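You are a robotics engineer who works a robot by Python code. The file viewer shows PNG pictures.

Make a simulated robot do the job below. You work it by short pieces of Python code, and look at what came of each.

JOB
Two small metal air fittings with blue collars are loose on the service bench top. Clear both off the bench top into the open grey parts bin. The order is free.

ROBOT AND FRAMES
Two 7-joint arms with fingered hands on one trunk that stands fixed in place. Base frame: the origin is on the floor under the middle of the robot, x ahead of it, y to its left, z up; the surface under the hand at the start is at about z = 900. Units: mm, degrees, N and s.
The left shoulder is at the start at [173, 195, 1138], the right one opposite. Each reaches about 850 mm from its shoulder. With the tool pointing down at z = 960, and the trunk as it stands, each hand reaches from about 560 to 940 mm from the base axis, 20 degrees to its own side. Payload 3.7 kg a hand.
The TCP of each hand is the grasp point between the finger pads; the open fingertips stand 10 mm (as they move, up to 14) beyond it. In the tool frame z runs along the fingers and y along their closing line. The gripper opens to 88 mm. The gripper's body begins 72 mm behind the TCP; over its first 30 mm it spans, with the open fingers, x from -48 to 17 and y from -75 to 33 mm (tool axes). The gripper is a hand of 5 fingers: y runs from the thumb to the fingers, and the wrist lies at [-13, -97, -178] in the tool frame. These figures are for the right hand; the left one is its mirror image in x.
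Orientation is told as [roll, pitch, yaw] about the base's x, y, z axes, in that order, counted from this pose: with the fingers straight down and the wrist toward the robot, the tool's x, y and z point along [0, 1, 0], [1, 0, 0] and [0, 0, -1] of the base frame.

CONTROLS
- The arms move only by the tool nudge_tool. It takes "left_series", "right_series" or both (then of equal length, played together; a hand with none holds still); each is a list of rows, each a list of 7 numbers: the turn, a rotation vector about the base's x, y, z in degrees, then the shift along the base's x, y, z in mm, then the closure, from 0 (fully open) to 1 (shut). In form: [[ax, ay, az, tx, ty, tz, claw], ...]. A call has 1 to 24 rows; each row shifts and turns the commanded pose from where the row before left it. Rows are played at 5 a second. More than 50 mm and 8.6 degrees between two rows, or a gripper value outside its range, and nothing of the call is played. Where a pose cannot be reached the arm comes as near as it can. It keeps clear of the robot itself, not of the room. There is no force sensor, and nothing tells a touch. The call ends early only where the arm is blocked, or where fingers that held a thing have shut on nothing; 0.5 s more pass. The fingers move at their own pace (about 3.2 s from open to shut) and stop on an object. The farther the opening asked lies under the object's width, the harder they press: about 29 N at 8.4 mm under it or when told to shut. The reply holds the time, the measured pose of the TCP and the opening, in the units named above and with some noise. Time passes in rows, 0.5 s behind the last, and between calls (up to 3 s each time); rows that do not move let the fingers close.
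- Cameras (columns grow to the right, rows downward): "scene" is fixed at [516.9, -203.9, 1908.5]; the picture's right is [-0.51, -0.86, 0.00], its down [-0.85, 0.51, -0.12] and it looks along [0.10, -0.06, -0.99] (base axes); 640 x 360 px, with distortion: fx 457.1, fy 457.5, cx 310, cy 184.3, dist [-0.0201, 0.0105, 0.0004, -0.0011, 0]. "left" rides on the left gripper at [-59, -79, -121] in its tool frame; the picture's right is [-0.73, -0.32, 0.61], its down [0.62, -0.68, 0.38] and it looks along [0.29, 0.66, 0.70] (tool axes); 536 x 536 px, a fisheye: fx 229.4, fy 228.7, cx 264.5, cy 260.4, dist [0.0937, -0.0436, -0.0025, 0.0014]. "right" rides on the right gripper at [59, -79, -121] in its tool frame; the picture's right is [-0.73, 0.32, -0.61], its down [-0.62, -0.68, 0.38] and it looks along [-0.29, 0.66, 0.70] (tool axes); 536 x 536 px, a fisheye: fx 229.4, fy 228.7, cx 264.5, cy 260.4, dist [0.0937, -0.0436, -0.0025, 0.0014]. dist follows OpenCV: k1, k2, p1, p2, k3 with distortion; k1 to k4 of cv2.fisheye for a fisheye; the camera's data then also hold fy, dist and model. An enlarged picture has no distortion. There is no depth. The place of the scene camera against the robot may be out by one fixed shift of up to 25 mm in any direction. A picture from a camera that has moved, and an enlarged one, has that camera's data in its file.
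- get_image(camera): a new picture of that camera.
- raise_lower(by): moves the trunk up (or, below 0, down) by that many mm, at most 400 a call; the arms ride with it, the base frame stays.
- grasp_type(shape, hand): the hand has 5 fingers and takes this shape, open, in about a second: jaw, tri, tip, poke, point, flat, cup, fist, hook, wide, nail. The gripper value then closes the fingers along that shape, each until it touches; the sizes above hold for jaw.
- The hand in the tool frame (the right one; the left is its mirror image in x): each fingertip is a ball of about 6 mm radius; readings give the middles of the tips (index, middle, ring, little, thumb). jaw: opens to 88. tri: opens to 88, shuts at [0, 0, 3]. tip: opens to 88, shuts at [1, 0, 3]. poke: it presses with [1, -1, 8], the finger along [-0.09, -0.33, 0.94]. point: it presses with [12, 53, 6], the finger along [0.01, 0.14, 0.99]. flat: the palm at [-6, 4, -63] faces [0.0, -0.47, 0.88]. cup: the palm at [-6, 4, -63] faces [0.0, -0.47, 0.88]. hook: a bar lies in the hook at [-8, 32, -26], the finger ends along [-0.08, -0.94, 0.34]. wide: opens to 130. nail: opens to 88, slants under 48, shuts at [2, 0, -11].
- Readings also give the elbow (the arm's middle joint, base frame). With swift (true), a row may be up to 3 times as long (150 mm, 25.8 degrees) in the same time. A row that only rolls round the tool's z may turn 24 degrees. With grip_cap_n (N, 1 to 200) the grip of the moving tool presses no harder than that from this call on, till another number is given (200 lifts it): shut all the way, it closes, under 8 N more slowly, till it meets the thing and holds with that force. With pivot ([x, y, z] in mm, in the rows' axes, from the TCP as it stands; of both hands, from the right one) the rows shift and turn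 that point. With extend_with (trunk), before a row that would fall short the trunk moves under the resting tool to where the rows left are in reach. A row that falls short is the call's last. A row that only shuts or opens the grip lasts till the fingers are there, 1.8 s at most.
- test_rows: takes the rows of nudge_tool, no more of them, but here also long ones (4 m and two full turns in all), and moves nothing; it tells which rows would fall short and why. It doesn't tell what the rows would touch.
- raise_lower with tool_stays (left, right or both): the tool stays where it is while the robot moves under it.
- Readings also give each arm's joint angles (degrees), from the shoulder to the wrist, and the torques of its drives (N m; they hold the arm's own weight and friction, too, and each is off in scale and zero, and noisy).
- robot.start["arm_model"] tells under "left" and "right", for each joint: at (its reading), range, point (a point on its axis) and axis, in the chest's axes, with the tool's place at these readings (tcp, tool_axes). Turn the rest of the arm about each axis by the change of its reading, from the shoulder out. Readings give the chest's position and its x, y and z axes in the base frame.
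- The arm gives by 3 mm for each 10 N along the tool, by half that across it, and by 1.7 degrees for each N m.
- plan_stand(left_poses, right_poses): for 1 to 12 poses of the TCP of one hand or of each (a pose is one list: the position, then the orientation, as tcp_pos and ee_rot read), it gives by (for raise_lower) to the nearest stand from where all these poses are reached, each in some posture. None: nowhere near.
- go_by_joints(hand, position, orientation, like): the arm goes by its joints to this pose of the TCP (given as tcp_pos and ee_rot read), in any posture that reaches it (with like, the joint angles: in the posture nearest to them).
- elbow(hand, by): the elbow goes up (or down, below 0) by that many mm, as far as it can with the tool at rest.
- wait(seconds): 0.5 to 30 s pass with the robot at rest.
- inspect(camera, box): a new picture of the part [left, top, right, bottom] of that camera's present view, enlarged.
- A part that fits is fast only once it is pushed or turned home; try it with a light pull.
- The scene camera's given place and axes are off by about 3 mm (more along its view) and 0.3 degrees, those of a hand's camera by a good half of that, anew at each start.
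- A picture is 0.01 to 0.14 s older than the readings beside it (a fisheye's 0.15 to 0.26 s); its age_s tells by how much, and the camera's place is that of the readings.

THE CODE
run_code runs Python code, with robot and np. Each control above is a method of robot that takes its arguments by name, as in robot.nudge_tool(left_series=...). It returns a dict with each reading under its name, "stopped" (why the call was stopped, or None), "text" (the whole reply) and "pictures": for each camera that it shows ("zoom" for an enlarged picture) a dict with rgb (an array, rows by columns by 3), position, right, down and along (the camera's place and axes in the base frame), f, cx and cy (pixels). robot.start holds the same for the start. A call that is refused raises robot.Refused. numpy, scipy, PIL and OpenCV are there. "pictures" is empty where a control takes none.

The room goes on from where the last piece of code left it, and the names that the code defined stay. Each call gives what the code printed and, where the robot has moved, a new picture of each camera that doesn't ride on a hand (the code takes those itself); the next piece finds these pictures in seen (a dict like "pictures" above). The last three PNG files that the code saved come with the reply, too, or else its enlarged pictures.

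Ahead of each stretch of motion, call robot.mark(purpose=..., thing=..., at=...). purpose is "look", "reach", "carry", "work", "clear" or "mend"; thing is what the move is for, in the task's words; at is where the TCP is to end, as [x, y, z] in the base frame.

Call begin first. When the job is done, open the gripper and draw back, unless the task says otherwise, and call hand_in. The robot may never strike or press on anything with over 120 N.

Request:
begin()

```text
The code runs in /workdir/runs/start0.
clock: 0.0
left_tcp_pos: [617.7, 5.6, 1244.3]
left_ee_rot: [0.1, -0.1, 0.0]
left_finger_gap: 87.7
left_shape: jaw
left_fingertips: [[-4.4, 49.1, 2.5], [8.8, 50.1, 2.9], [23.1, 50.5, 0.0], [36.5, 47.9, -15.6], [-0.3, -50.0, 1.5]]
left_joint angles: [130.6, 16.6, -58.0, 93.1, 69.2, -115.2, 66.0]
left_joint torques: [13.61, -0.04, 8.76, -0.55, -0.31, 0.14, -0.01]
left_elbow: [482.4, 264.9, 1242.7]
right_tcp_pos: [414.1, -445.0, 1199.4]
right_ee_rot: [0.0, 0.0, 0.0]
right_finger_gap: 87.5
right_shape: jaw
right_fingertips: [[4.6, 48.9, 2.3], [-8.7, 49.7, 3.0], [-23.4, 50.0, -0.2], [-36.3, 48.3, -16.0], [-0.4, -50.7, 0.8]]
right_joint angles: [20.4, 80.6, 66.4, 117.5, 95.3, -115.2, 20.9]
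right_joint torques: [4.08, 13.81, 4.12, -2.69, -0.24, 0.59, 0.07]
right_elbow: [182.7, -529.9, 1110.9]
trunk travel left (down, up): [-161.0, 255.0]
chest position: [155.9, -0.4, 1145.0]
chest axes: [[0.909, -0.0002, -0.4168], [0.0002, 1.0, 0.0], [0.4168, -0.0001, 0.909]]
at 0 s; pictures: scene
```

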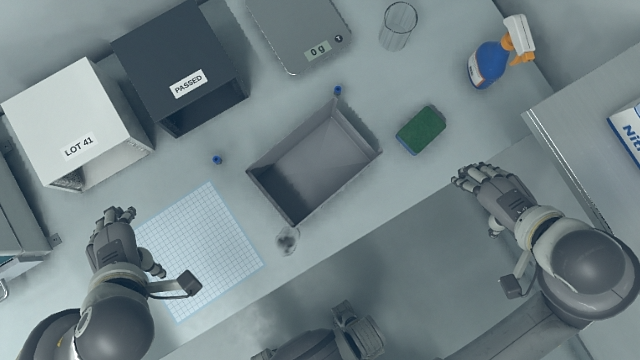

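```python
print(robot.start.keys())
print(robot.start['arm_model'])
from PIL import Image
p=robot.start['pictures']['scene']
print({k:v for k,v in p.items() if k!='rgb'})
Image.fromarray(p['rgb']).resize((1280,720),Image.LANCZOS).save('s.png')
z1=robot.inspect(camera='scene',box=[187,138,247,183])
z2=robot.inspect(camera='scene',box=[307,68,367,113])
print(z1['text'])
for i,z in enumerate((z1,z2)):
    q=z['pictures']['zoom']; print({k:v for k,v in q.items() if k!='rgb'},q['rgb'].shape)
    Image.fromarray(q['rgb']).save(f'z{i}.png')
```

```text
dict_keys(['stopped', 'text', 'clock', 'left_tcp_pos', 'left_ee_rot', 'left_finger_gap', 'left_shape', 'left_fingertips', 'left_joint angles', 'left_joint torques', 'left_elbow', 'right_tcp_pos', 'right_ee_rot', 'right_finger_gap', 'right_shape', 'right_fingertips', 'right_joint angles', 'right_joint torques', 'right_elbow', 'trunk travel left (down, up)', 'chest position', 'chest axes', 'pictures', 'arm_model'])
{'left': {'at': [130.58, 16.58, -58.02, 93.06, 69.17, -115.17, 66.03], 'range': [[-66.0, 170.0], [-23.0, 147.0], [-147.0, 147.0], [2.0, 144.0], [-164.0, 164.0], [-115.0, 115.0], [-172.0, 172.0]], 'point': [[20.0, 125.0, 0.0], [20.0, 195.0, 0.0], [92.7, 223.5, 62.2], [257.4, 265.6, 224.3], [259.4, 191.5, 295.5], [217.8, 18.7, 405.3], [266.2, 18.7, 379.2]], 'axis': [[0.0, -1.0, 0.0], [-0.6505, 0.0, 0.7595], [-0.7279, -0.2853, -0.6235], [0.6666, -0.5076, -0.546], [0.1993, 0.8271, -0.5256], [-0.4344, -0.4062, -0.8039], [-0.8798, -0.0001, 0.4754]], 'slides': [False, False, False, False, False, False, False], 'tcp': [379.9, 6.2, 284.0], 'tool_axes': [[-0.0001, 1.0, 0.0001], [0.9091, 0.0, 0.4165], [0.4165, 0.0001, -0.9091]]}, 'right': {'at': [20.35, 80.57, 66.43, 117.54, 95.28, -115.17, 20.89], 'range': [[-66.0, 170.0], [-23.0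, 147.0], [-147.0, 147.0], [2.0, 144.0], [-164.0, 164.0], [-115.0, 115.0], [-172.0, 172.0]], 'point': [[20.0, -125.0, 0.0], [20.0, -195.0, 0.0], [25.7, -293.5, -15.3], [40.8, -527.8, -21.5], [45.8, -524.4, 81.1], [51.5, -456.9, 278.7], [99.9, -456.9, 252.6]], 'axis': [[0.0, -1.0, 0.0], [-0.9376, 0.0, -0.3478], [0.057, -0.9865, -0.1536], [-0.9965, -0.0655, 0.0511], [0.0273, 0.323, 0.946], [0.1699, -0.9341, 0.314], [0.88, 0.0003, -0.4751]], 'slides': [False, False, False, False, False, False, False], 'tcp': [213.7, -444.3, 157.5], 'tool_axes': [[-0.0005, 1.0, -0.0002], [0.909, 0.0006, 0.4169], [0.4169, 0.0, -0.909]]}}
{'position': array([ 516.9, -203.9, 1908.5]), 'right': array([-0.509 , -0.8608,  0.    ]), 'down': array([-0.8547,  0.5054, -0.1188]), 'along': array([ 0.1022, -0.0605, -0.9929]), 'f': 457.1, 'cx': 310.0, 'cy': 184.3, 'fy': 457.5, 'dist': array([-0.0201,  0.0105,  0.0004, -0.0011,  0.    ]), 'model': 'radial', 'age_s': 0.038}
7.95 times; it has an f, cx and cy of its own
{'position': array([ 516.9, -203.9, 1908.5]), 'right': array([-0.509 , -0.8608,  0.    ]), 'down': array([-0.8547,  0.5054, -0.1188]), 'along': array([ 0.1022, -0.0605, -0.9929]), 'f': 3636.1, 'cx': 1060.1, 'cy': 368.4, 'age_s': 0.038} (358, 640, 3)
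{'position': array([ 516.9, -203.9, 1908.5]), 'right': array([-0.509 , -0.8608,  0.    ]), 'down': array([-0.8547,  0.5054, -0.1188]), 'along': array([ 0.1022, -0.0605, -0.9929]), 'f': 3622.6, 'cx': 105.3, 'cy': 922.9, 'age_s': 0.038} (358, 640, 3)
at 0 s; pictures: s.png, z0.png, z1.png
```

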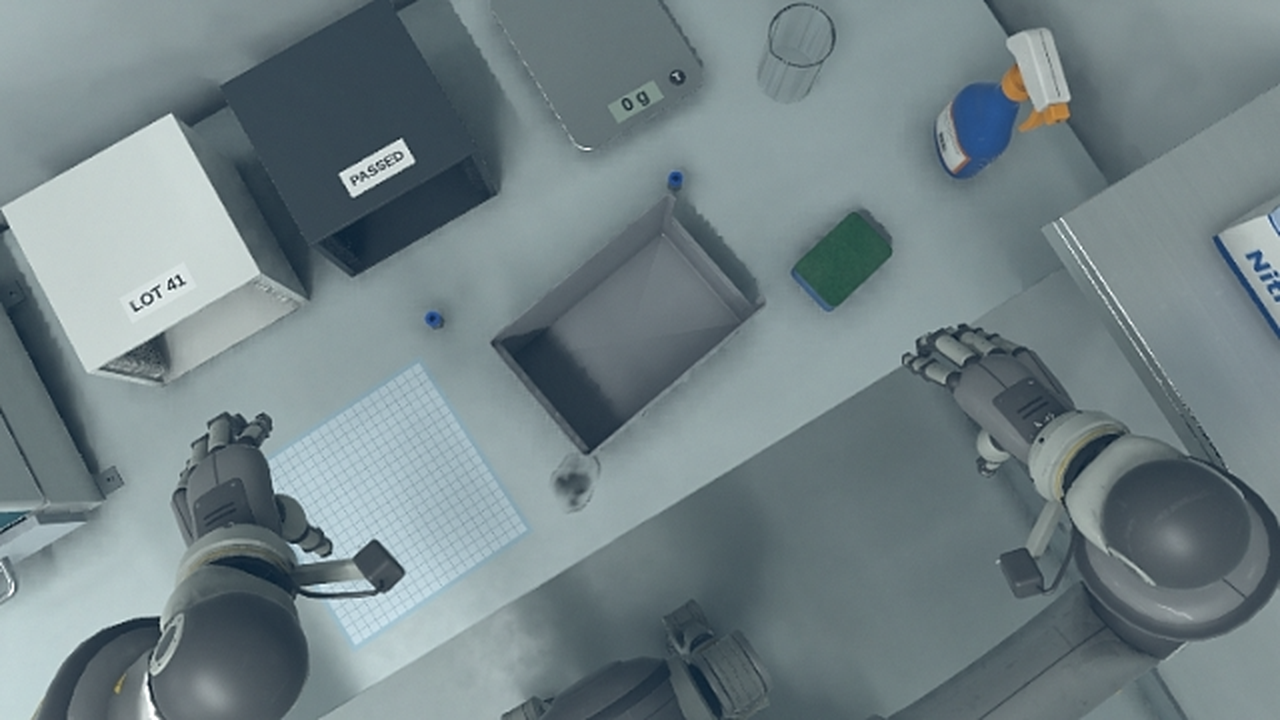

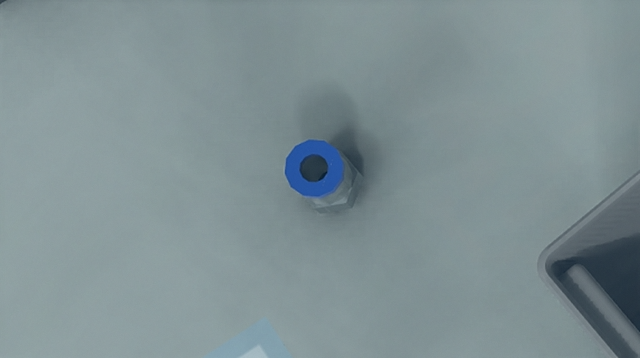

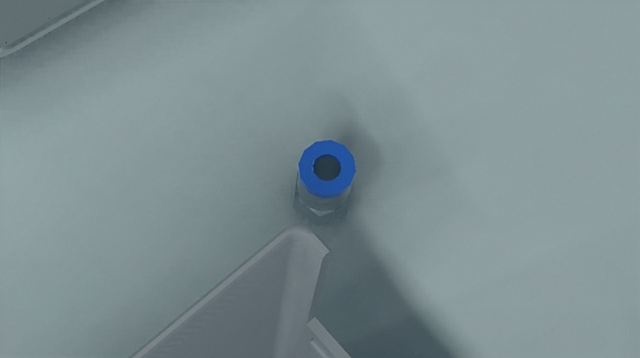

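```python
L0=robot.get_image(camera='left')['pictures']['left']
R0=robot.get_image(camera='right')['pictures']['right']
for n,q in (('L0',L0),('R0',R0)):
    print({k:v for k,v in q.items() if k!='rgb'})
    Image.fromarray(q['rgb']).resize((1072,1072),Image.LANCZOS).save(n+'.png')
zb=robot.inspect(camera='scene',box=[200,70,440,250])['pictures']['zoom']
print({k:v for k,v in zb.items() if k!='rgb'})
Image.fromarray(zb['rgb']).resize((1280,zb['rgb'].shape[0]*2),Image.LANCZOS).save('zb.png')
S0=p; zA=z1['pictures']['zoom']; zB=z2['pictures']['zoom']
```

```text
{'position': array([ 539.1,  -54.4, 1368.6]), 'right': array([-0.3243, -0.7259, -0.6067]), 'down': array([-0.68  ,  0.6247, -0.384 ]), 'along': array([ 0.6576,  0.2879, -0.6962]), 'f': 229.4, 'cx': 264.5, 'cy': 260.4, 'fy': 228.7, 'dist': array([ 0.0937, -0.0436, -0.0025,  0.0014]), 'model': 'fisheye', 'age_s': 0.202}
{'position': array([ 336.7, -386.2, 1320.7]), 'right': array([ 0.3249, -0.7255,  0.6067]), 'down': array([-0.6803, -0.6249, -0.3829]), 'along': array([ 0.6569, -0.2884, -0.6966]), 'f': 229.4, 'cx': 264.5, 'cy': 260.4, 'fy': 228.7, 'dist': array([ 0.0937, -0.0436, -0.0025,  0.0014]), 'model': 'fisheye', 'age_s': 0.23}
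{'position': array([ 516.9, -203.9, 1908.5]), 'right': array([-0.509 , -0.8608,  0.    ]), 'down': array([-0.8547,  0.5054, -0.1188]), 'along': array([ 0.1022, -0.0605, -0.9929]), 'f': 908.2, 'cx': 299.7, 'cy': 227.7, 'age_s': 0.038}
at 0 s; pictures: L0.png, R0.png, zb.png
```

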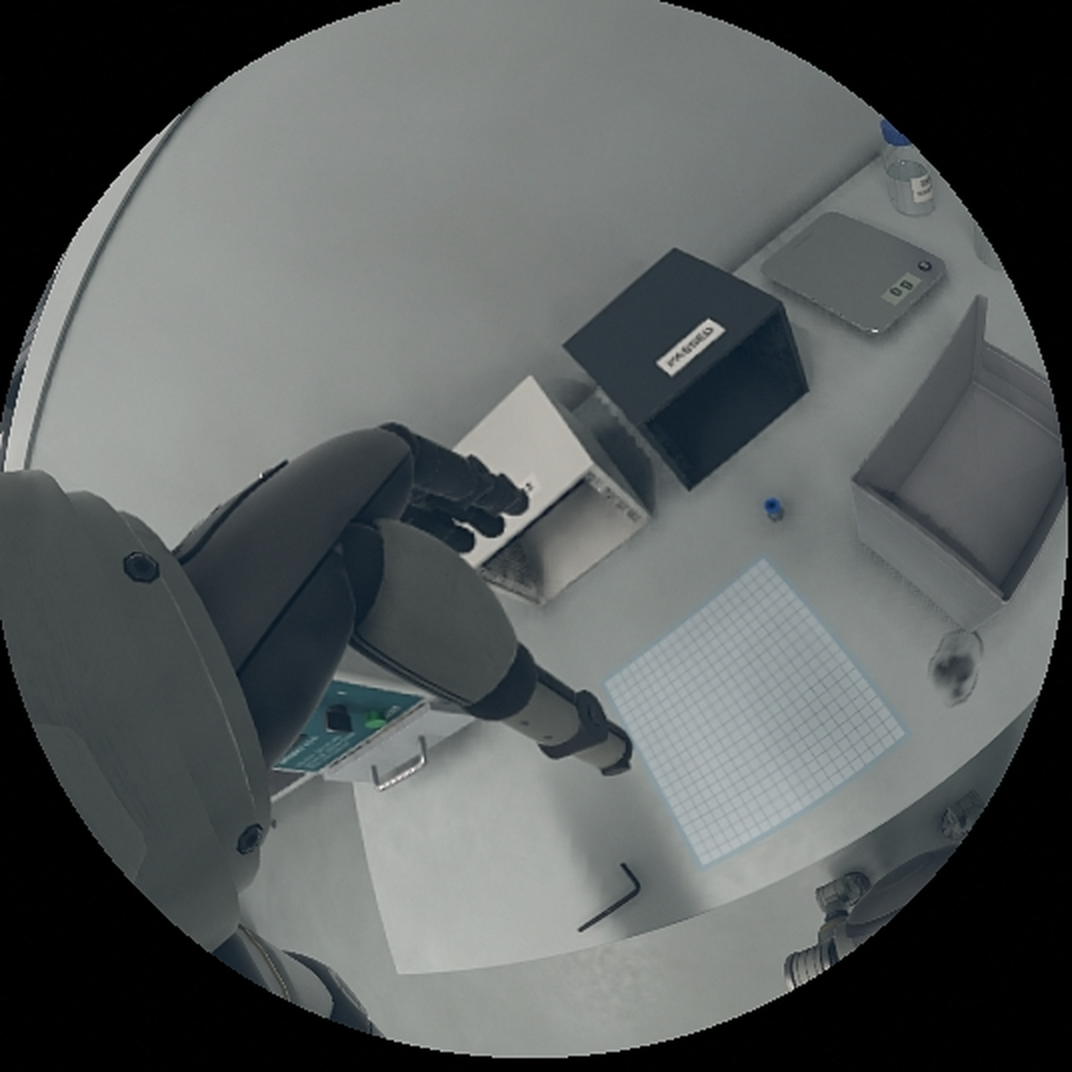

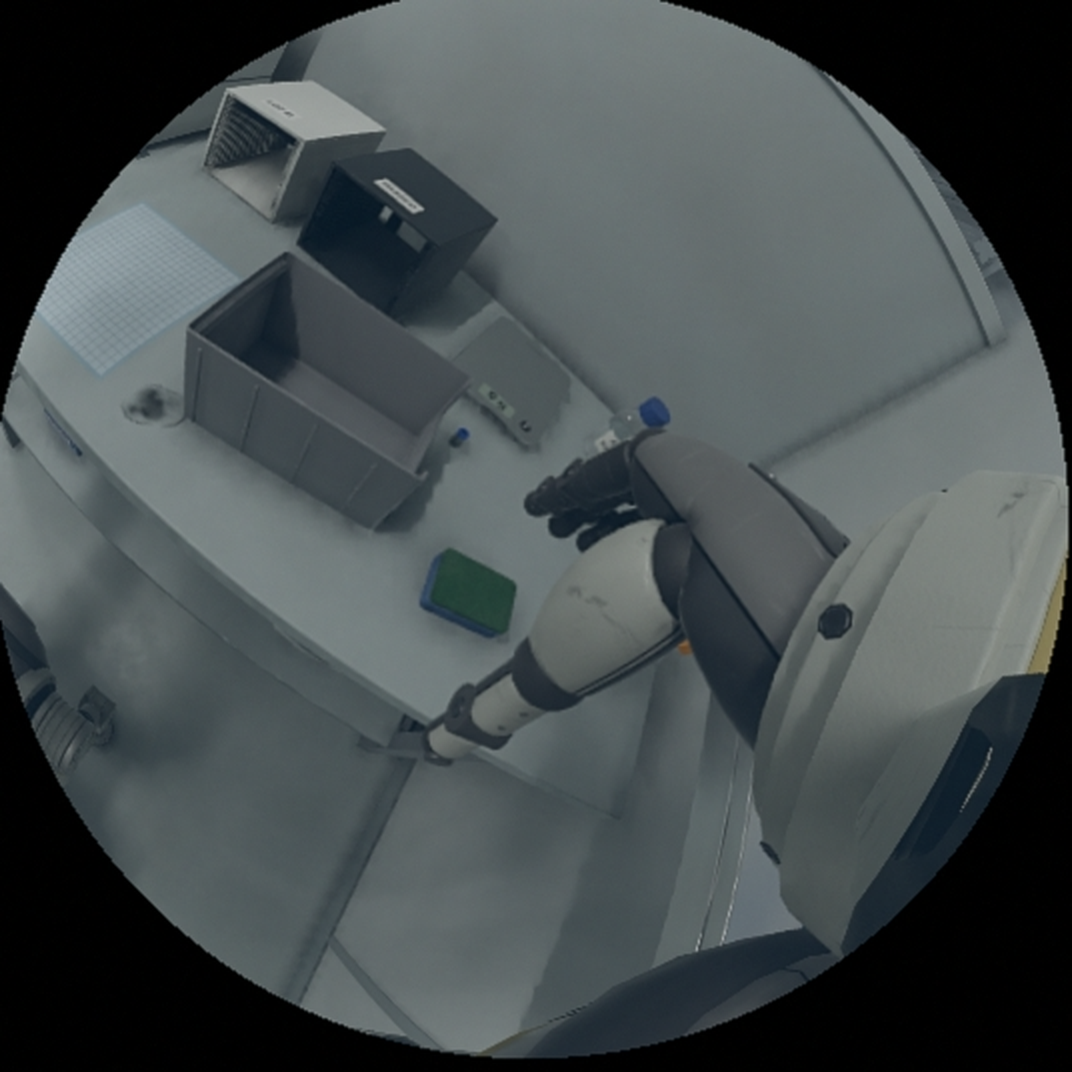

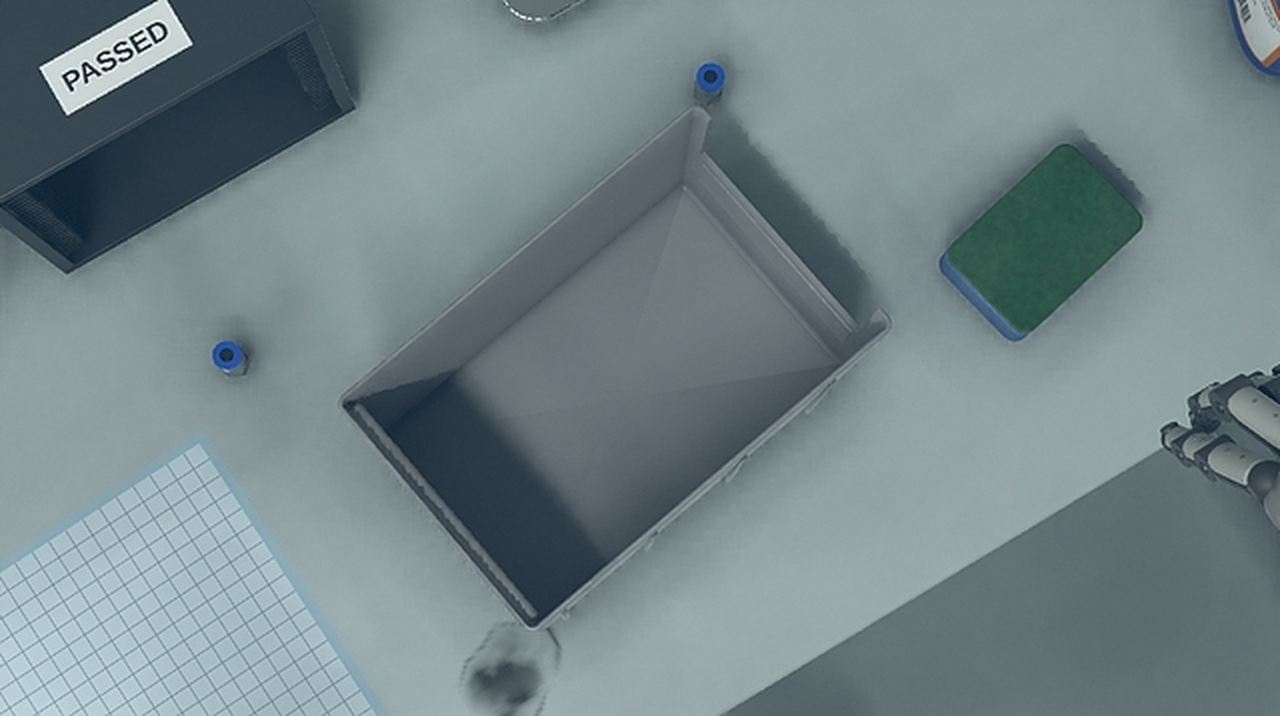

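```python
import cv2
def ray(q,u,v):
    if q.get('model')=='fisheye':
        K=np.array([[q['f'],0,q['cx']],[0,q['fy'],q['cy']],[0,0,1.]])
        x,y=cv2.fisheye.undistortPoints(np.array([[[u,v]]],float),K,np.array(q['dist'],float))[0,0]
    elif q.get('model')=='radial':
        K=np.array([[q['f'],0,q['cx']],[0,q['fy'],q['cy']],[0,0,1.]])
        x,y=cv2.undistortPoints(np.array([[[u,v]]],float),K,np.array(q['dist'],float))[0,0]
    else:
        x=(u-q['cx'])/q['f']; y=(v-q['cy'])/q['f']
    d=x*np.array(q['right'])+y*np.array(q['down'])+np.array(q['along'])
    return np.array(q['position'],float),d/np.linalg.norm(d)
def onz(r,z):
    o,d=r; return o+d*(z-o[2])/d[2]
def tri(*rs):
    A=np.zeros((3,3));b=np.zeros(3)
    for o,d in rs:
        M=np.eye(3)-np.outer(d,d);A+=M;b+=M@o
    P=np.linalg.solve(A,b)
    return P,[float(np.linalg.norm(np.cross(P-o,d))) for o,d in rs]
def proj(q,P):
    P=np.atleast_2d(np.array(P,float))-q['position']
    c=np.stack([P@q['right'],P@q['down'],P@q['along']],1)
    if q.get('model')=='fisheye':
        r=np.hypot(c[:,0],c[:,1]);th=np.arctan2(r,c[:,2]);k=q['dist']
        td=th*(1+k[0]*th**2+k[1]*th**4+k[2]*th**6+k[3]*th**8)
        return np.stack([q['cx']+q['f']*td*c[:,0]/r,q['cy']+q['fy']*td*c[:,1]/r],1)
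    if q.get('model')=='radial':
        K=np.array([[q['f'],0,q['cx']],[0,q['fy'],q['cy']],[0,0,1.]])
        return cv2.projectPoints(c,np.zeros(3),np.zeros(3),K,np.array(q['dist'],float))[0][:,0]
    return np.stack([q['cx']+q['f']*c[:,0]/c[:,2],q['cy']+q['f']*c[:,1]/c[:,2]],1)
def zoom(cam,box,name=None,s=1):
    q=robot.inspect(camera=cam,box=[int(b) for b in box])['pictures']['zoom']
    if name:
        im=Image.fromarray(q['rgb']); im.resize((im.width*s,im.height*s),Image.LANCZOS).save(name+'.png')
    return q
np.set_printoptions(precision=1,suppress=True)
LA=zoom('left',[356,225,416,285],'LA')
RB=zoom('right',[200,185,260,245],'RB')
Rbin=zoom('right',[80,110,250,280],'Rbin',2)
for q in (LA,RB,Rbin): print({k:v for k,v in q.items() if k!='rgb'},q['rgb'].shape)
```

```text
{'position': array([ 539.1,  -54.4, 1368.6]), 'right': array([-0.3, -0.7, -0.6]), 'down': array([-0.7,  0.6, -0.4]), 'along': array([ 0.7,  0.3, -0.7]), 'f': 1596.4, 'cx': -663.3, 'cy': 311.1, 'age_s': 0.202} (536, 536, 3)
{'position': array([ 336.7, -386.2, 1320.7]), 'right': array([ 0.3, -0.7,  0.6]), 'down': array([-0.7, -0.6, -0.4]), 'along': array([ 0.7, -0.3, -0.7]), 'f': 1925.6, 'cx': 570.8, 'cy': 666.2, 'age_s': 0.23} (536, 536, 3)
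{'position': array([ 336.7, -386.2, 1320.7]), 'right': array([ 0.3, -0.7,  0.6]), 'down': array([-0.7, -0.6, -0.4]), 'along': array([ 0.7, -0.3, -0.7]), 'f': 479.6, 'cx': 566.2, 'cy': 474.3, 'age_s': 0.23} (536, 536, 3)
at 0 s; pictures: LA.png, RB.png, Rbin.png
```

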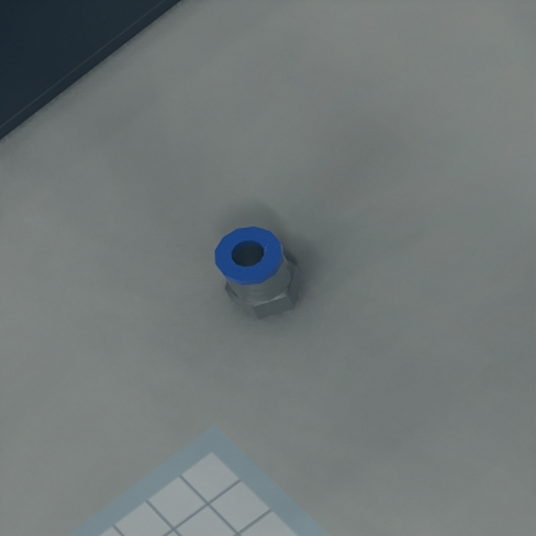

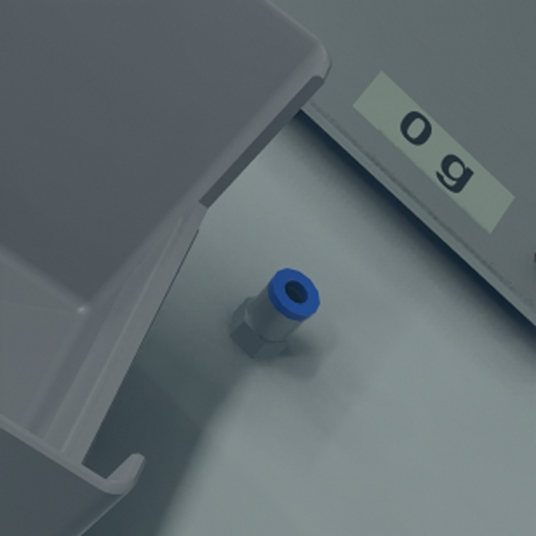

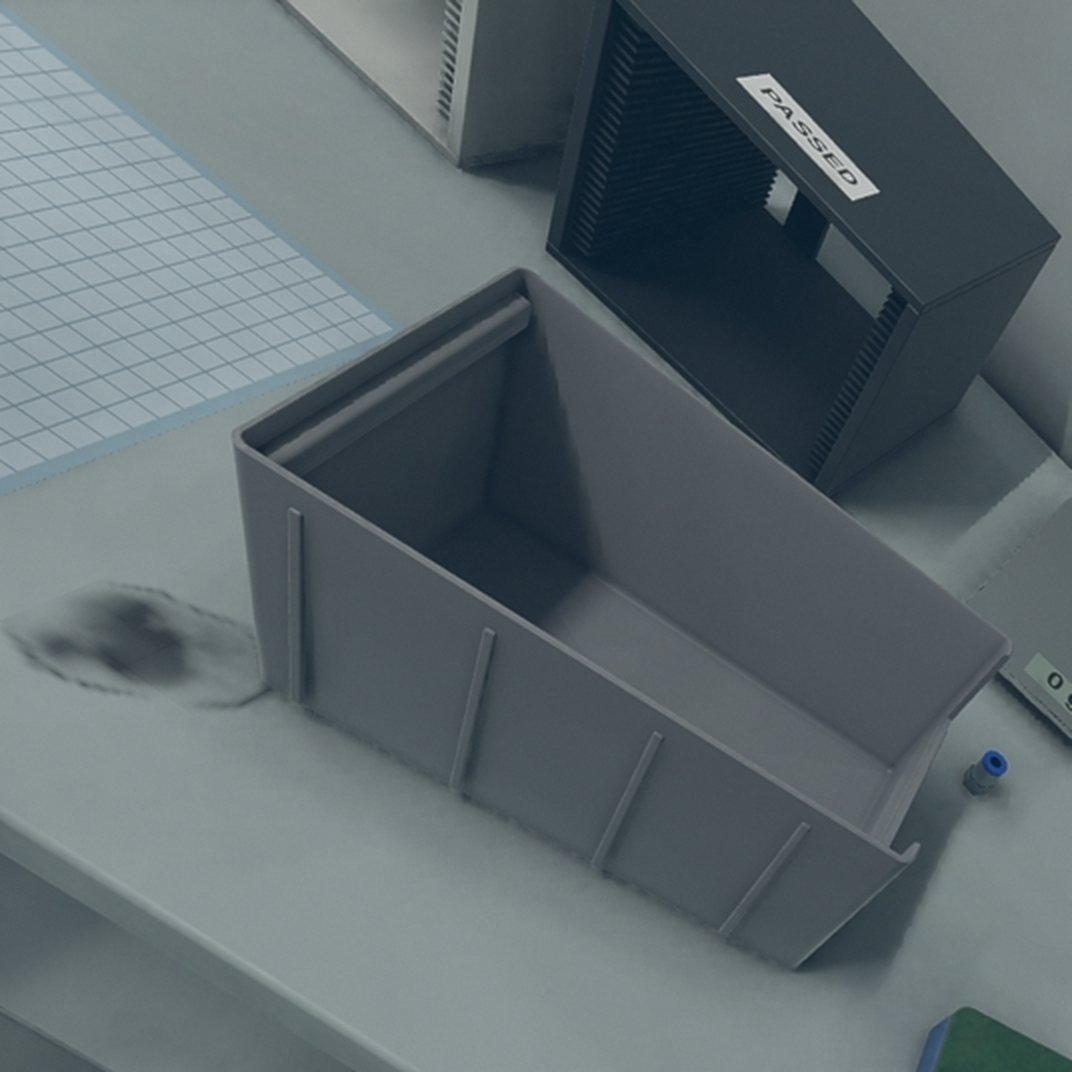

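```python
Lbin=zoom('left',[400,135,535,330],'Lbin',2)
Lg=zoom('left',[290,265,470,445],'Lg',2)
Rg=zoom('right',[10,80,135,205],'Rg',2)
for q in (Lbin,Lg,Rg): print(q['f'],q['cx'],q['cy'],q['along'],q['rgb'].shape)
```

```text
125.0 267.8 267.8 [ 0.7  0.3 -0.7] (536, 536, 3)
252.3 -5.2 -5.2 [ 0.7  0.3 -0.7] (536, 536, 3)
285.7 612.6 612.6 [ 0.7 -0.3 -0.7] (536, 536, 3)
at 0 s; pictures: Lbin.png, Lg.png, Rg.png
```

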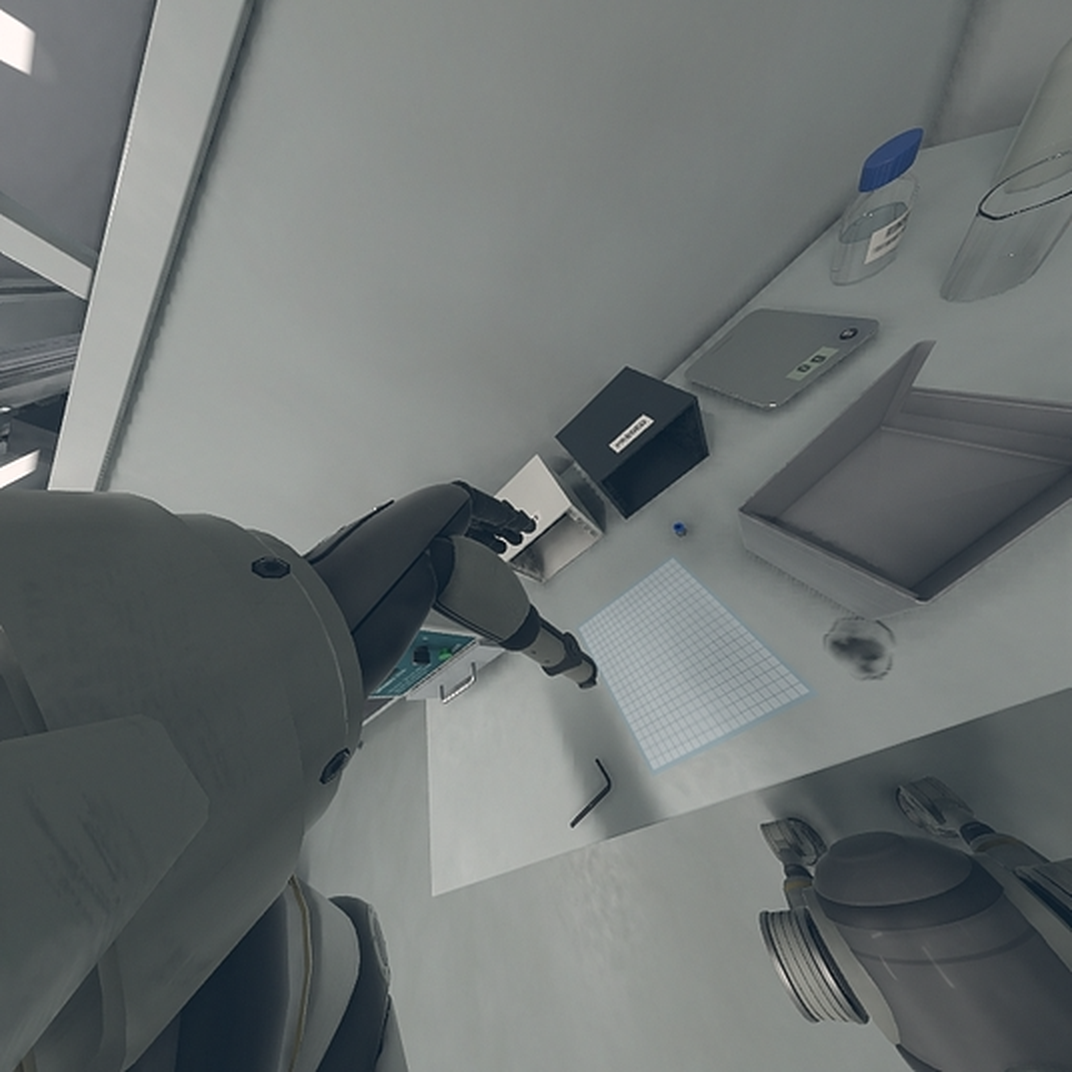

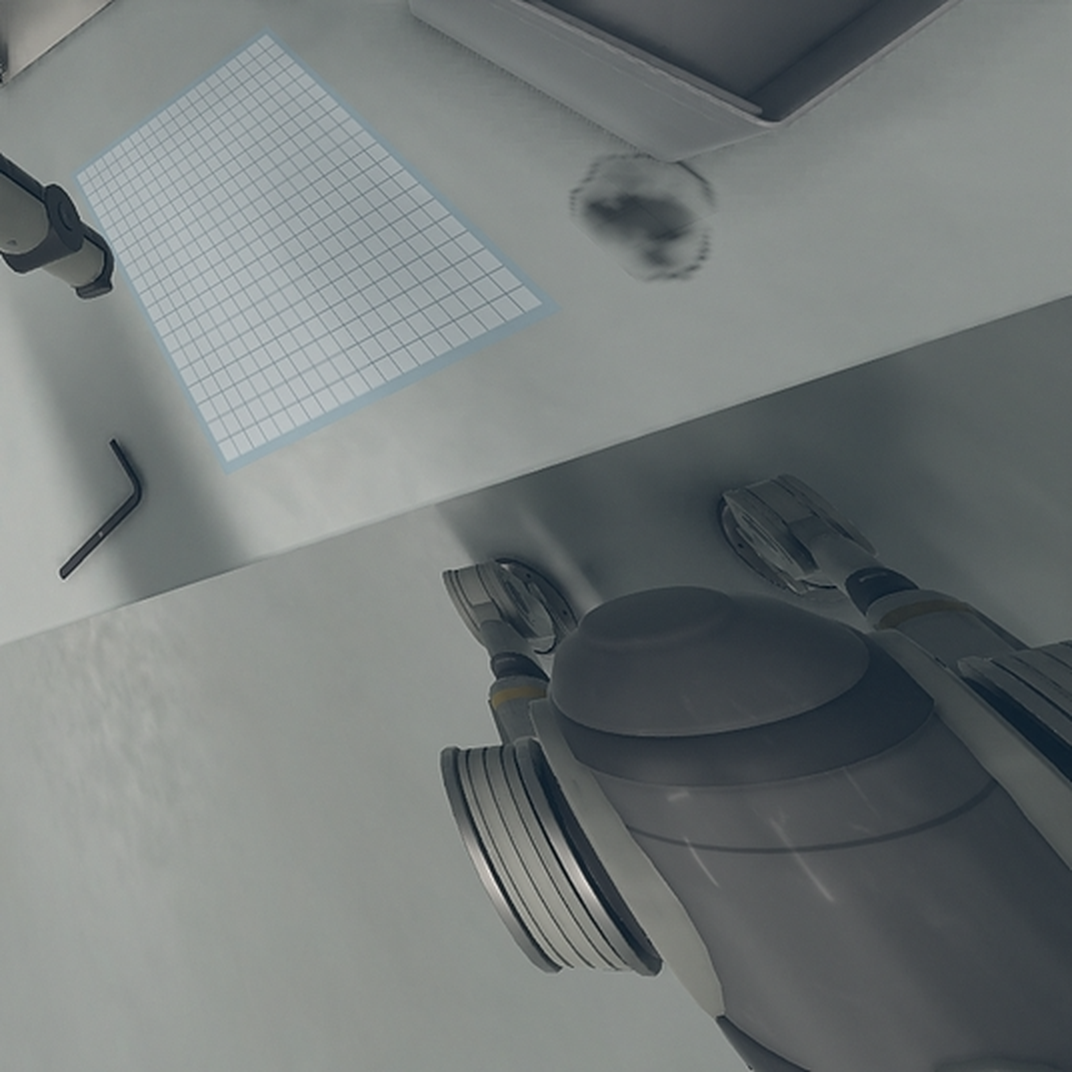

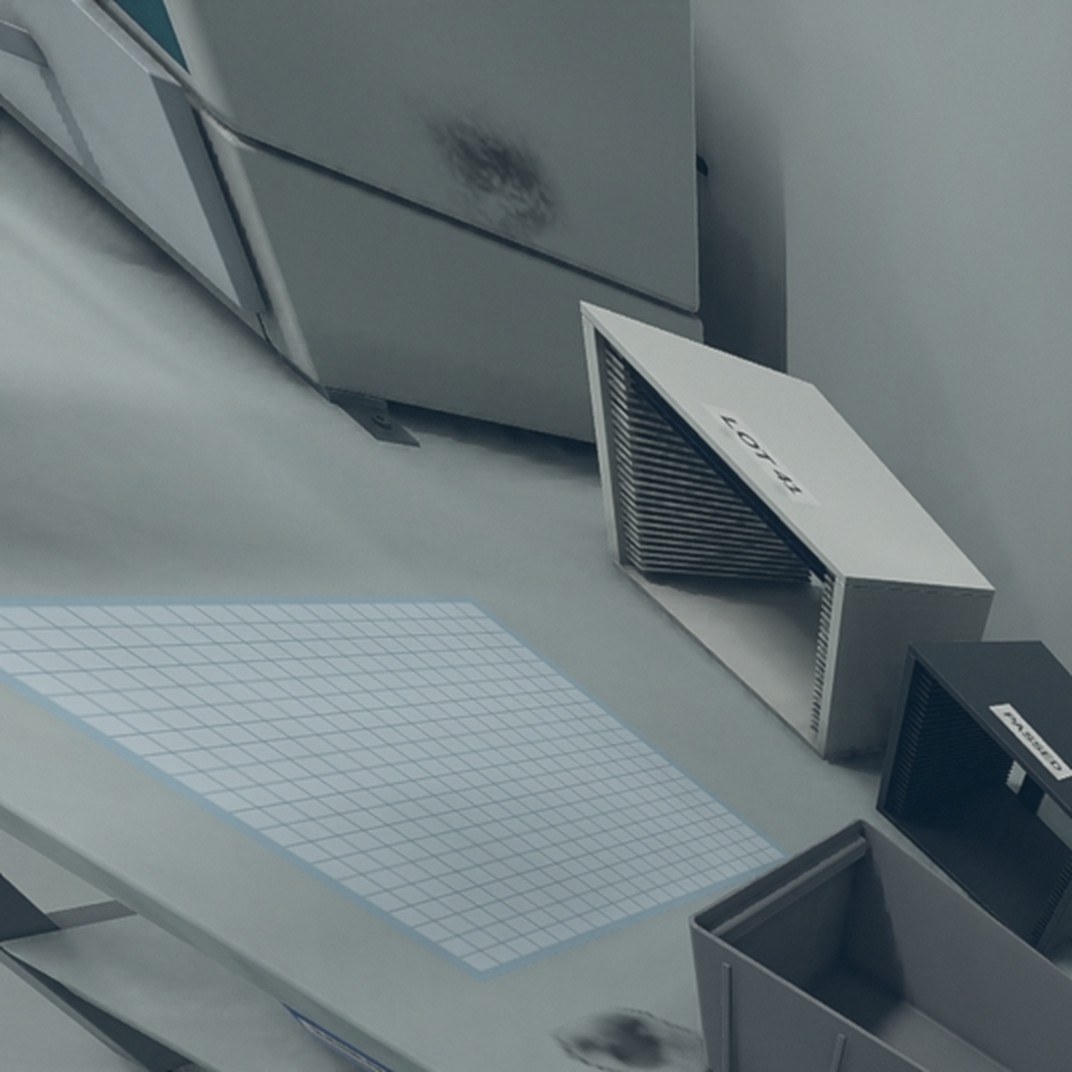

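```python
def r2(q,u,v): return ray(q,(u+.5)/2-.5,(v+.5)/2-.5)
F={
'binFL':dict(S=r2(zb,343,402),H=[r2(Rbin,522,269),r2(Lbin,739,510)]),
'binNL':dict(S=r2(zb,533,629),H=[r2(Rbin,235,434),r2(Lg,775,125)]),
'binFR':dict(S=r2(zb,697,107),H=[r2(Rbin,1010,643),r2(Lbin,930,341)]),
'binNR':dict(S=r2(zb,890,324),H=[r2(Rbin,905,862)]),
'matNR':dict(S=r2(S0,526,529),H=[r2(Rg,484,969),r2(Lg,542,304)]),
'matFR':dict(S=r2(zb,199,444),H=[r2(Rbin,391,328),ray(LA,212,452)]),
'matFL':dict(H=[r2(Rg,472,603),r2(Lg,78,177)]),
'passBL':dict(S=r2(zb,68,273),H=[r2(Rbin,546,247),r2(L0,690,489)]),
'passBR':dict(S=r2(zb,355,108),H=[r2(L0,809,391)]),
'passTR':dict(S=r2(S0,474,145),H=[r2(Rbin,924,306),r2(L0,782,302)]),
'passTL':dict(S=r2(S0,309,246),H=[r2(Rg,912,644),r2(L0,640,427)]),
'A':dict(S=ray(zA,314,168),H=[ray(LA,248,254)]),
'B':dict(S=ray(zB,327,167),H=[ray(RB,295,291)]),
}
from scipy.optimize import least_squares
for k,f in F.items():
    if len(f['H'])>1: print(k,*tri(*f['H']))
def res(s):
    out=[]
    for k,f in F.items():
        if 'S' in f:
            rs=[(f['S'][0]+s,f['S'][1])]+f['H']
            P,_=tri(*rs)
            for o,d in rs: out+=list(np.cross(P-o,d))
    return np.array(out+list(s/15))
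sh=least_squares(res,np.zeros(3)).x; print('shift',sh)
PT={}
for k,f in F.items():
    if 'S' in f:
        P,e=tri((f['S'][0]+sh,f['S'][1]),*f['H']);PT[k]=P;print(k,P,np.array(e))
```

```text
binFL [ 676.5 -162.7 1026.4] [1.3440494590614218, 1.3440494590613885]
binNL [ 533.9 -186.  1029.2] [0.49676875750933736, 0.49676875750937016]
binFR [ 705.3 -385.1 1033.8] [1.6214117238899253, 1.6214117238899972]
matNR [506.1 -89.5 905.5] [2.0774098641160186, 2.0774098641159524]
matFR [722.4 -78.1 903. ] [0.639672145870685, 0.6396721458706136]
matFL [713.4 139.9 900.2] [1.1345540272755645, 1.1345540272754677]
passBL [844.2 -63.4 905.5] [2.681576714790238, 2.681576714790183]
passTR [ 843.5 -247.4 1045.5] [2.801414523026023, 2.801414523026076]
passTL [ 843.8  -63.9 1044.4] [0.8373768915572836, 0.8373768915568892]
shift [-16.   -0.4 -16.7]
binFL [ 675.9 -163.2 1026.7] [0.8 1.3 1.6]
binNL [ 534.2 -186.6 1029. ] [1.2 0.4 1.1]
binFR [ 709.3 -385.6 1031.7] [3.7 2.6 3.3]
binNR [ 573.7 -409.6 1023.8] [1.6 1.6]
matNR [506.1 -89.9 905.7] [0.7 1.9 2.3]
matFR [721.1 -78.5 904.1] [1.  0.3 1.3]
passBL [841.1 -63.8 907.9] [1.9 2.1 3.7]
passBR [ 838.7 -245.6  913.2] [0.5 0.5]
passTR [ 845.6 -246.7 1044.6] [2.  2.9 3.2]
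passTL [ 841.2  -63.4 1045.8] [2.6 1.6 1.9]
A [ 748.  -117.9  934.3] [1. 1.]
B [ 749.3 -421.5  927.3] [0.5 0.5]
at 0 s; pictures: none, as the robot has not moved
```

```python
hl=zoom('scene',[70,195,230,345],'hl',2)
hr=zoom('scene',[440,150,640,320],'hr',2)
def rS(q,u,v):
    o,d=r2(q,u,v); return o+sh,d
for n,uv,z in [('scale FL',(585,150),925),('scale FR',(703,80),925),('glass base',(785,78),903),('glass top',(802,35),1010),('spray base',(965,150),903),('sponge',(842,260),930),('bench edge',(900,370),903),('bench edge',(500,606),903),('side table corner',(1043,230),903)]:
    print(n,onz(rS(S0,*uv),z))
for q,n,tcp,m in ((hl,'hl',robot.start['left_tcp_pos'],-1),(hr,'hr',robot.start['right_tcp_pos'],1)):
    R=np.array([[0,1,0],[1,0,0],[0,0,-1.]]).T
    im=cv2.resize(q['rgb'],None,fx=2,fy=2,interpolation=cv2.INTER_CUBIC)
    pts=np.array([[5,49,2],[-9,50,3],[-23,50,0],[-36,48,-16],[0,-50,1],[59,-79,-121],[-13,-97,-178],[0,0,0]])*[m,1,1]
    for u,v in proj(q,np.array(tcp)+pts@R.T-sh): cv2.circle(im,(int(2*u+.5),int(2*v+.5)),3,(255,0,0),-1)
    Image.fromarray(im).save(n+'.png')
```

```text
scale FL [ 828.6 -352.9  925. ]
scale FR [ 831.7 -506.5  925. ]
glass base [ 794. -595.  903.]
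glass top [ 792.6 -592.1 1010. ]
spray base [ 618.9 -725.4  903. ]
sponge [ 580.2 -528.5  930. ]
bench edge [ 446.5 -526.8  903. ]
bench edge [450.5 -26.5 903. ]
side table corner [ 497.1 -750.   903. ]
at 0 s; pictures: hl.png, hr.png
```

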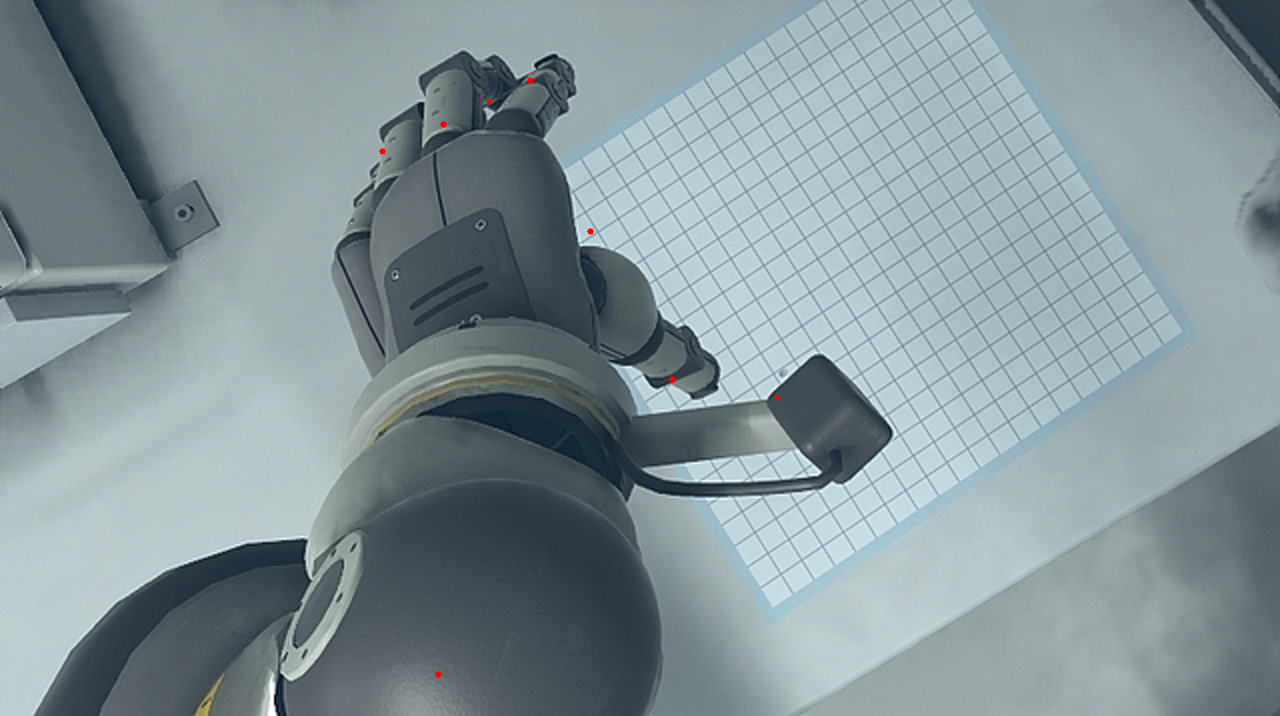

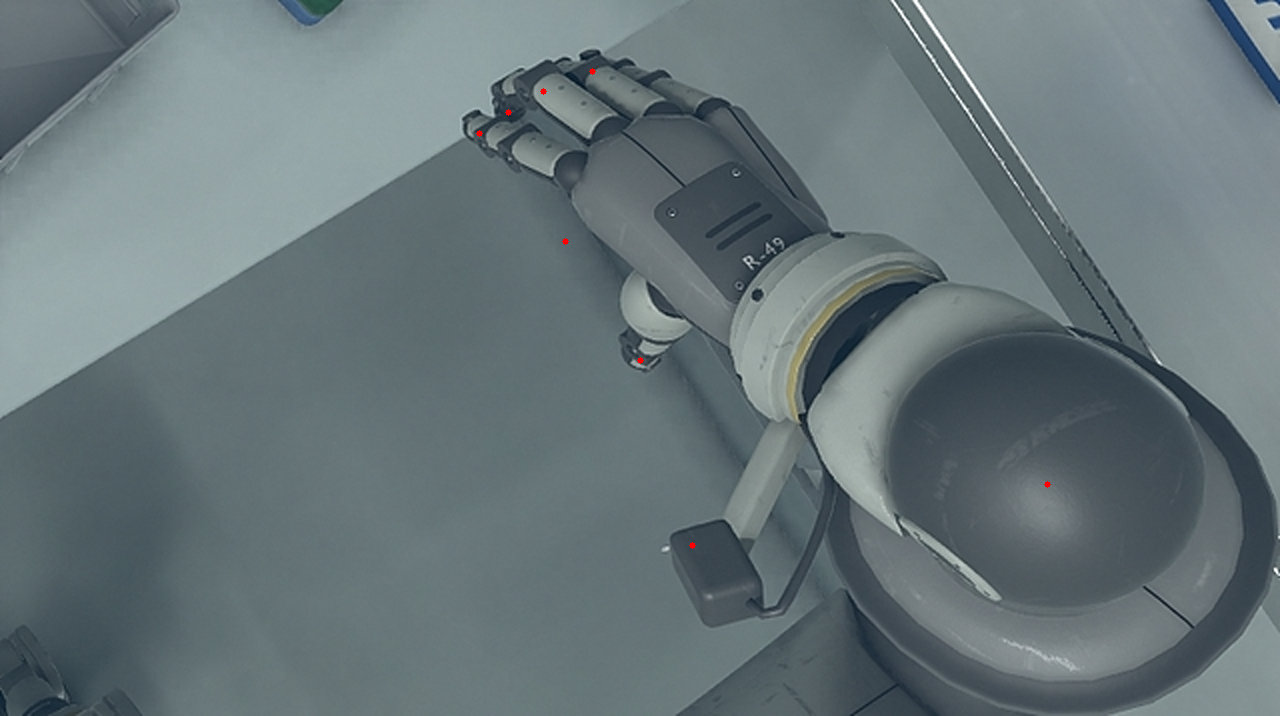

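```python
from scipy.spatial.transform import Rotation as Rot, Slerp
from scipy.spatial import cKDTree
from scipy.optimize import minimize
R00=np.array([[0,1,0],[1,0,0],[0,0,-1.]]).T
def Rm(e): return Rot.from_euler('xyz',e,degrees=True).as_matrix()@R00
TZ=903
print('bin bottom NL',onz(r2(Rbin,265,690),TZ),onz(r2(Lg,677,163),TZ),'NR',onz(r2(Rbin,795,968),TZ),'FL',onz(r2(Lg,411,15),TZ))
print('inner floor FR',tri(r2(Rbin,889,772),rS(zb,685,185),r2(Lbin,882,426)))
print('low wall far',tri(r2(Rbin,948,722),rS(zb,704,152),r2(Lbin,911,388)))
def seg(a,b,r,n=6): return [list(np.array(a)+(np.array(b)-np.array(a))*t)+[r] for t in np.linspace(0,1,n)]
def hand(gap,m):
    h=gap/2+6; S=[]
    for tip,kx in (([5,h,3],9),([-9,h,3],-8),([-23,h,0],-24),([-36,h,-12],-39)):
        mid=[(tip[0]+kx)/2,min(54,h+20),-35]
        S+=seg(tip,mid,8)+seg(mid,[kx,22,-68],9)+seg([kx,20,-72],[kx,-30,-100],12)
    S+=seg([0,-h,2],[2,-min(50,h+15),-35],8)+seg([2,-min(45,h+12),-40],[0,-30,-80],15)
    S+=seg([-13,-45,-109],[-13,-97,-178],36)
    S+=seg([59,-79,-121],[65,-92,-135],17,3)+seg([60,-85,-130],[10,-60,-125],9)
    S=np.array(S,float);S[:,0]*=m;return S
def quad(a,b,c,d,st=4):
    a,b,c,d=map(lambda x:np.array(x,float),(a,b,c,d))
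    u=np.linspace(0,1,int(np.linalg.norm(b-a)/st)+2)[:,None,None];v=np.linspace(0,1,int(np.linalg.norm(d-a)/st)+2)[None,:,None]
    return ((a*(1-u)+b*u)*(1-v)+(d*(1-u)+c*u)*v).reshape(-1,3)
BC=np.array([623,-286.]);ba=np.radians(99.5);eL=np.array([np.cos(ba),np.sin(ba)]);eW=np.array([eL[1],-eL[0]])
def bp(w,l,z): return np.r_[BC+w*eW+l*eL,z]
def box(x0,x1,y0,y1,z1):
    c=[(x0,y0),(x1,y0),(x1,y1),(x0,y1)]
    return np.vstack([quad((*c[i],TZ),(*c[(i+1)%4],TZ),(*c[(i+1)%4],z1),(*c[i],z1)) for i in range(4)]+[quad(*[(*k,z1) for k in c])])
def world():
    W={}
    b=[]
    for w,l in ((73,114),(68,106)):
        b+=[quad(bp(w,-114,TZ),bp(w,l,TZ),bp(w,l,1029),bp(w,-114,1029)),quad(bp(-w,-114,TZ),bp(-w,l,TZ),bp(-w,l,1029),bp(-w,-114,1029)),quad(bp(-w,l,TZ),bp(w,l,TZ),bp(w,l,1029),bp(-w,l,1029)),quad(bp(-w,-l,TZ),bp(w,-l,TZ),bp(w,-l,975),bp(-w,-l,975))]
    W['bin']=np.vstack(b);W['passed']=box(840,1020,-248,-62,1046);W['lot']=box(838,1020,-20,170,1046)
    W['scale']=box(826,1020,-510,-350,930);W['glass']=box(758,830,-630,-558,1030);W['spray']=box(560,670,-790,-680,1140);W['sponge']=box(535,625,-585,-475,935)
    return {k:cKDTree(v) for k,v in W.items()}
WT=world()
def clear(P,R,gap,m,keys=None):
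    S=hand(gap,m);X=np.array(P)+S[:,:3]@R.T
    return {k:round(float((t.query(X)[0]-S[:,3]).min()),1) for k,t in WT.items() if keys is None or k in keys}
for y in (0,20,30,40,50,60,75,90):
    print('B',y,clear([749,-421.5,921],Rm([0,0,y]),45,1,('bin','scale','glass')),' A',-y,clear([748,-118,921],Rm([0,0,-y]),45,-1,('bin','passed','lot')))
for m in (1,-1):
  for y in (30,45,60,75,90,100,110,120):
    best=max(((clear(bp(w,l,926),Rm([0,0,y*m]),30,m,('bin',))['bin'],w,l) for w in range(-40,41,5) for l in range(-70,71,10)))
    print(m,y*m,best)
```

```text
bin bottom NL [ 536.6 -189.9  903. ] [ 534.4 -191.3  903. ] NR [ 577.5 -406.7  903. ] FL [ 673.9 -163.7  903. ]
inner floor FR (array([ 706.5, -381.6,  913. ]), [3.3752801899950295, 1.0833277854620096, 3.0539645200750782])
low wall far (array([ 703.4, -387.9,  972.9]), [2.622975225714752, 1.545843188959418, 1.978640625486302])
B 0 {'bin': 11.5, 'scale': 29.4, 'glass': 85.5}  A 0 {'bin': -3.1, 'passed': 34.5, 'lot': 64.4}
B 20 {'bin': 24.1, 'scale': 23.0, 'glass': 80.7}  A -20 {'bin': 5.7, 'passed': 24.7, 'lot': 76.4}
B 30 {'bin': 27.1, 'scale': 20.9, 'glass': 74.7}  A -30 {'bin': 21.1, 'passed': 22.3, 'lot': 79.3}
B 40 {'bin': 28.8, 'scale': 19.9, 'glass': 65.6}  A -40 {'bin': 37.4, 'passed': 21.8, 'lot': 82.0}
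B 50 {'bin': 28.8, 'scale': 20.3, 'glass': 56.3}  A -50 {'bin': 53.4, 'passed': 23.2, 'lot': 81.0}
B 60 {'bin': 27.1, 'scale': 21.7, 'glass': 47.9}  A -60 {'bin': 63.0, 'passed': 26.3, 'lot': 76.5}
B 75 {'bin': 22.4, 'scale': 26.4, 'glass': 38.3}  A -75 {'bin': 59.7, 'passed': 34.3, 'lot': 64.1}
B 90 {'bin': 18.1, 'scale': 33.1, 'glass': 37.1}  A -90 {'bin': 54.1, 'passed': 41.0, 'lot': 48.0}
1 30 (-2.2, 10, 70)
1 45 (0.4, 0, 60)
1 60 (6.7, -5, 50)
1 75 (12.6, -10, 40)
1 90 (12.4, -25, 40)
1 100 (10.7, -35, -40)
1 110 (13.1, -5, -40)
1 120 (19.1, -15, -40)
-1 -30 (3.0, 0, 20)
-1 -45 (9.8, -5, 10)
-1 -60 (13.8, -15, 0)
-1 -75 (11.0, -30, 0)
-1 -90 (12.1, 0, -10)
-1 -100 (15.1, -10, -20)
-1 -110 (12.8, -20, -20)
-1 -120 (7.7, -20, -30)
at 0 s; pictures: none, as the robot has not moved
```

```python
st=robot.start
def row(P0,e0,P1,e1,c):
    return list(Rot.from_matrix(Rm(e1)@Rm(e0).T).as_rotvec(degrees=True))+list(np.array(P1)-np.array(P0))+[c]
def rows(P0,e0,W):
    out=[]
    for P,e,c in W: out.append([float(x) for x in row(P0,e0,P,e,c)]);P0,e0=P,e
    return out
r=robot.test_rows(right_series=rows(st['right_tcp_pos'],st['right_ee_rot'],[([749,-425,1080],[0,0,50],.5),([749,-421,921],[0,0,50],.5),([749,-421,1070],[0,0,50],.5),([610,-260,1070],[0,0,80],.5),([610,-260,928],[0,0,80],.5)]))
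print(r)
r=robot.test_rows(left_series=rows(st['left_tcp_pos'],st['left_ee_rot'],[([748,-118,1080],[0,0,-55],.5),([748,-118,921],[0,0,-55],.5),([748,-118,1070],[0,0,-55],.5),([610,-286,1070],[0,0,-60],.5),([610,-286,928],[0,0,-60],.5)]))
print(r)
print(hl['f'],hr['f'])
def fk(side,q,rd):
    M=robot.start['arm_model'][side];T=np.eye(4);pts=[]
    for i in range(7):
        a=np.array(M['axis'][i]);p=np.array(M['point'][i]);pts.append(T[:3,:3]@p+T[:3,3])
        R=Rot.from_rotvec(a/np.linalg.norm(a)*np.radians(q[i]-M['at'][i])).as_matrix()
        A=np.eye(4);A[:3,:3]=R;A[:3,3]=p-R@p;T=T@A
    C=np.array(rd['chest axes']).T;c=np.array(rd['chest position'])
    return C@(T[:3,:3]@np.array(M['tcp'])+T[:3,3])+c, C@T[:3,:3]@np.array(M['tool_axes']).T, np.array(pts)@C.T+c
for s in ('left','right'): print(fk(s,st[s+'_joint angles'],st))
```

```text
{'stopped': None, 'text': 'every row is in reach\nright fingertips at the last pose, as now bent (base frame): [[614.0, -210.0, 927.0], [628.0, -212.0, 926.0], [642.0, -214.0, 929.0], [655.0, -218.0, 945.0], [602.0, -309.0, 928.0]]', 'every row is in reach': '', 'right fingertips at the last pose, as now bent (base frame)': [[614.0, -210.0, 927.0], [628.0, -212.0, 926.0], [642.0, -214.0, 929.0], [655.0, -218.0, 945.0], [602.0, -309.0, 928.0]], 'pictures': {}}
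{'stopped': None, 'text': 'every row is in reach\nleft fingertips at the last pose, as now bent (base frame): [[631.0, -330.0, 927.0], [644.0, -324.0, 926.0], [656.0, -317.0, 929.0], [666.0, -309.0, 945.0], [586.0, -242.0, 929.0]]', 'every row is in reach': '', 'left fingertips at the last pose, as now bent (base frame)': [[631.0, -330.0, 927.0], [644.0, -324.0, 926.0], [656.0, -317.0, 929.0], [666.0, -309.0, 945.0], [586.0, -242.0, 929.0]], 'pictures': {}}
1088.0 955.0
(array([ 619.3,    5.9, 1245. ]), array([[ 0.,  1., -0.],
       [ 1., -0.,  0.],
       [ 0., -0., -1.]]), array([[ 174.1,  124.6, 1136.7],
       [ 174.1,  194.6, 1136.7],
       [ 266.1,  223.1, 1162.9],
       [ 483.4,  265.2, 1241.7],
       [ 514.8,  191.1, 1305.6],
       [ 522.5,   18.4, 1422.8],
       [ 555.7,   18.3, 1378.9]]))
(array([ 415.6, -444.8, 1199.3]), array([[-0.,  1., -0.],
       [ 1.,  0.,  0.],
       [ 0., -0., -1.]]), array([[ 174.1, -125.4, 1136.7],
       [ 174. , -195.4, 1136.7],
       [ 172.8, -293.9, 1120.4],
       [ 184. , -528.2, 1108.6],
       [ 231.3, -524.8, 1199.8],
       [ 318.8, -457.4, 1377.1],
       [ 351.9, -457.4, 1333.2]]))
at 0 s; pictures: scene
```

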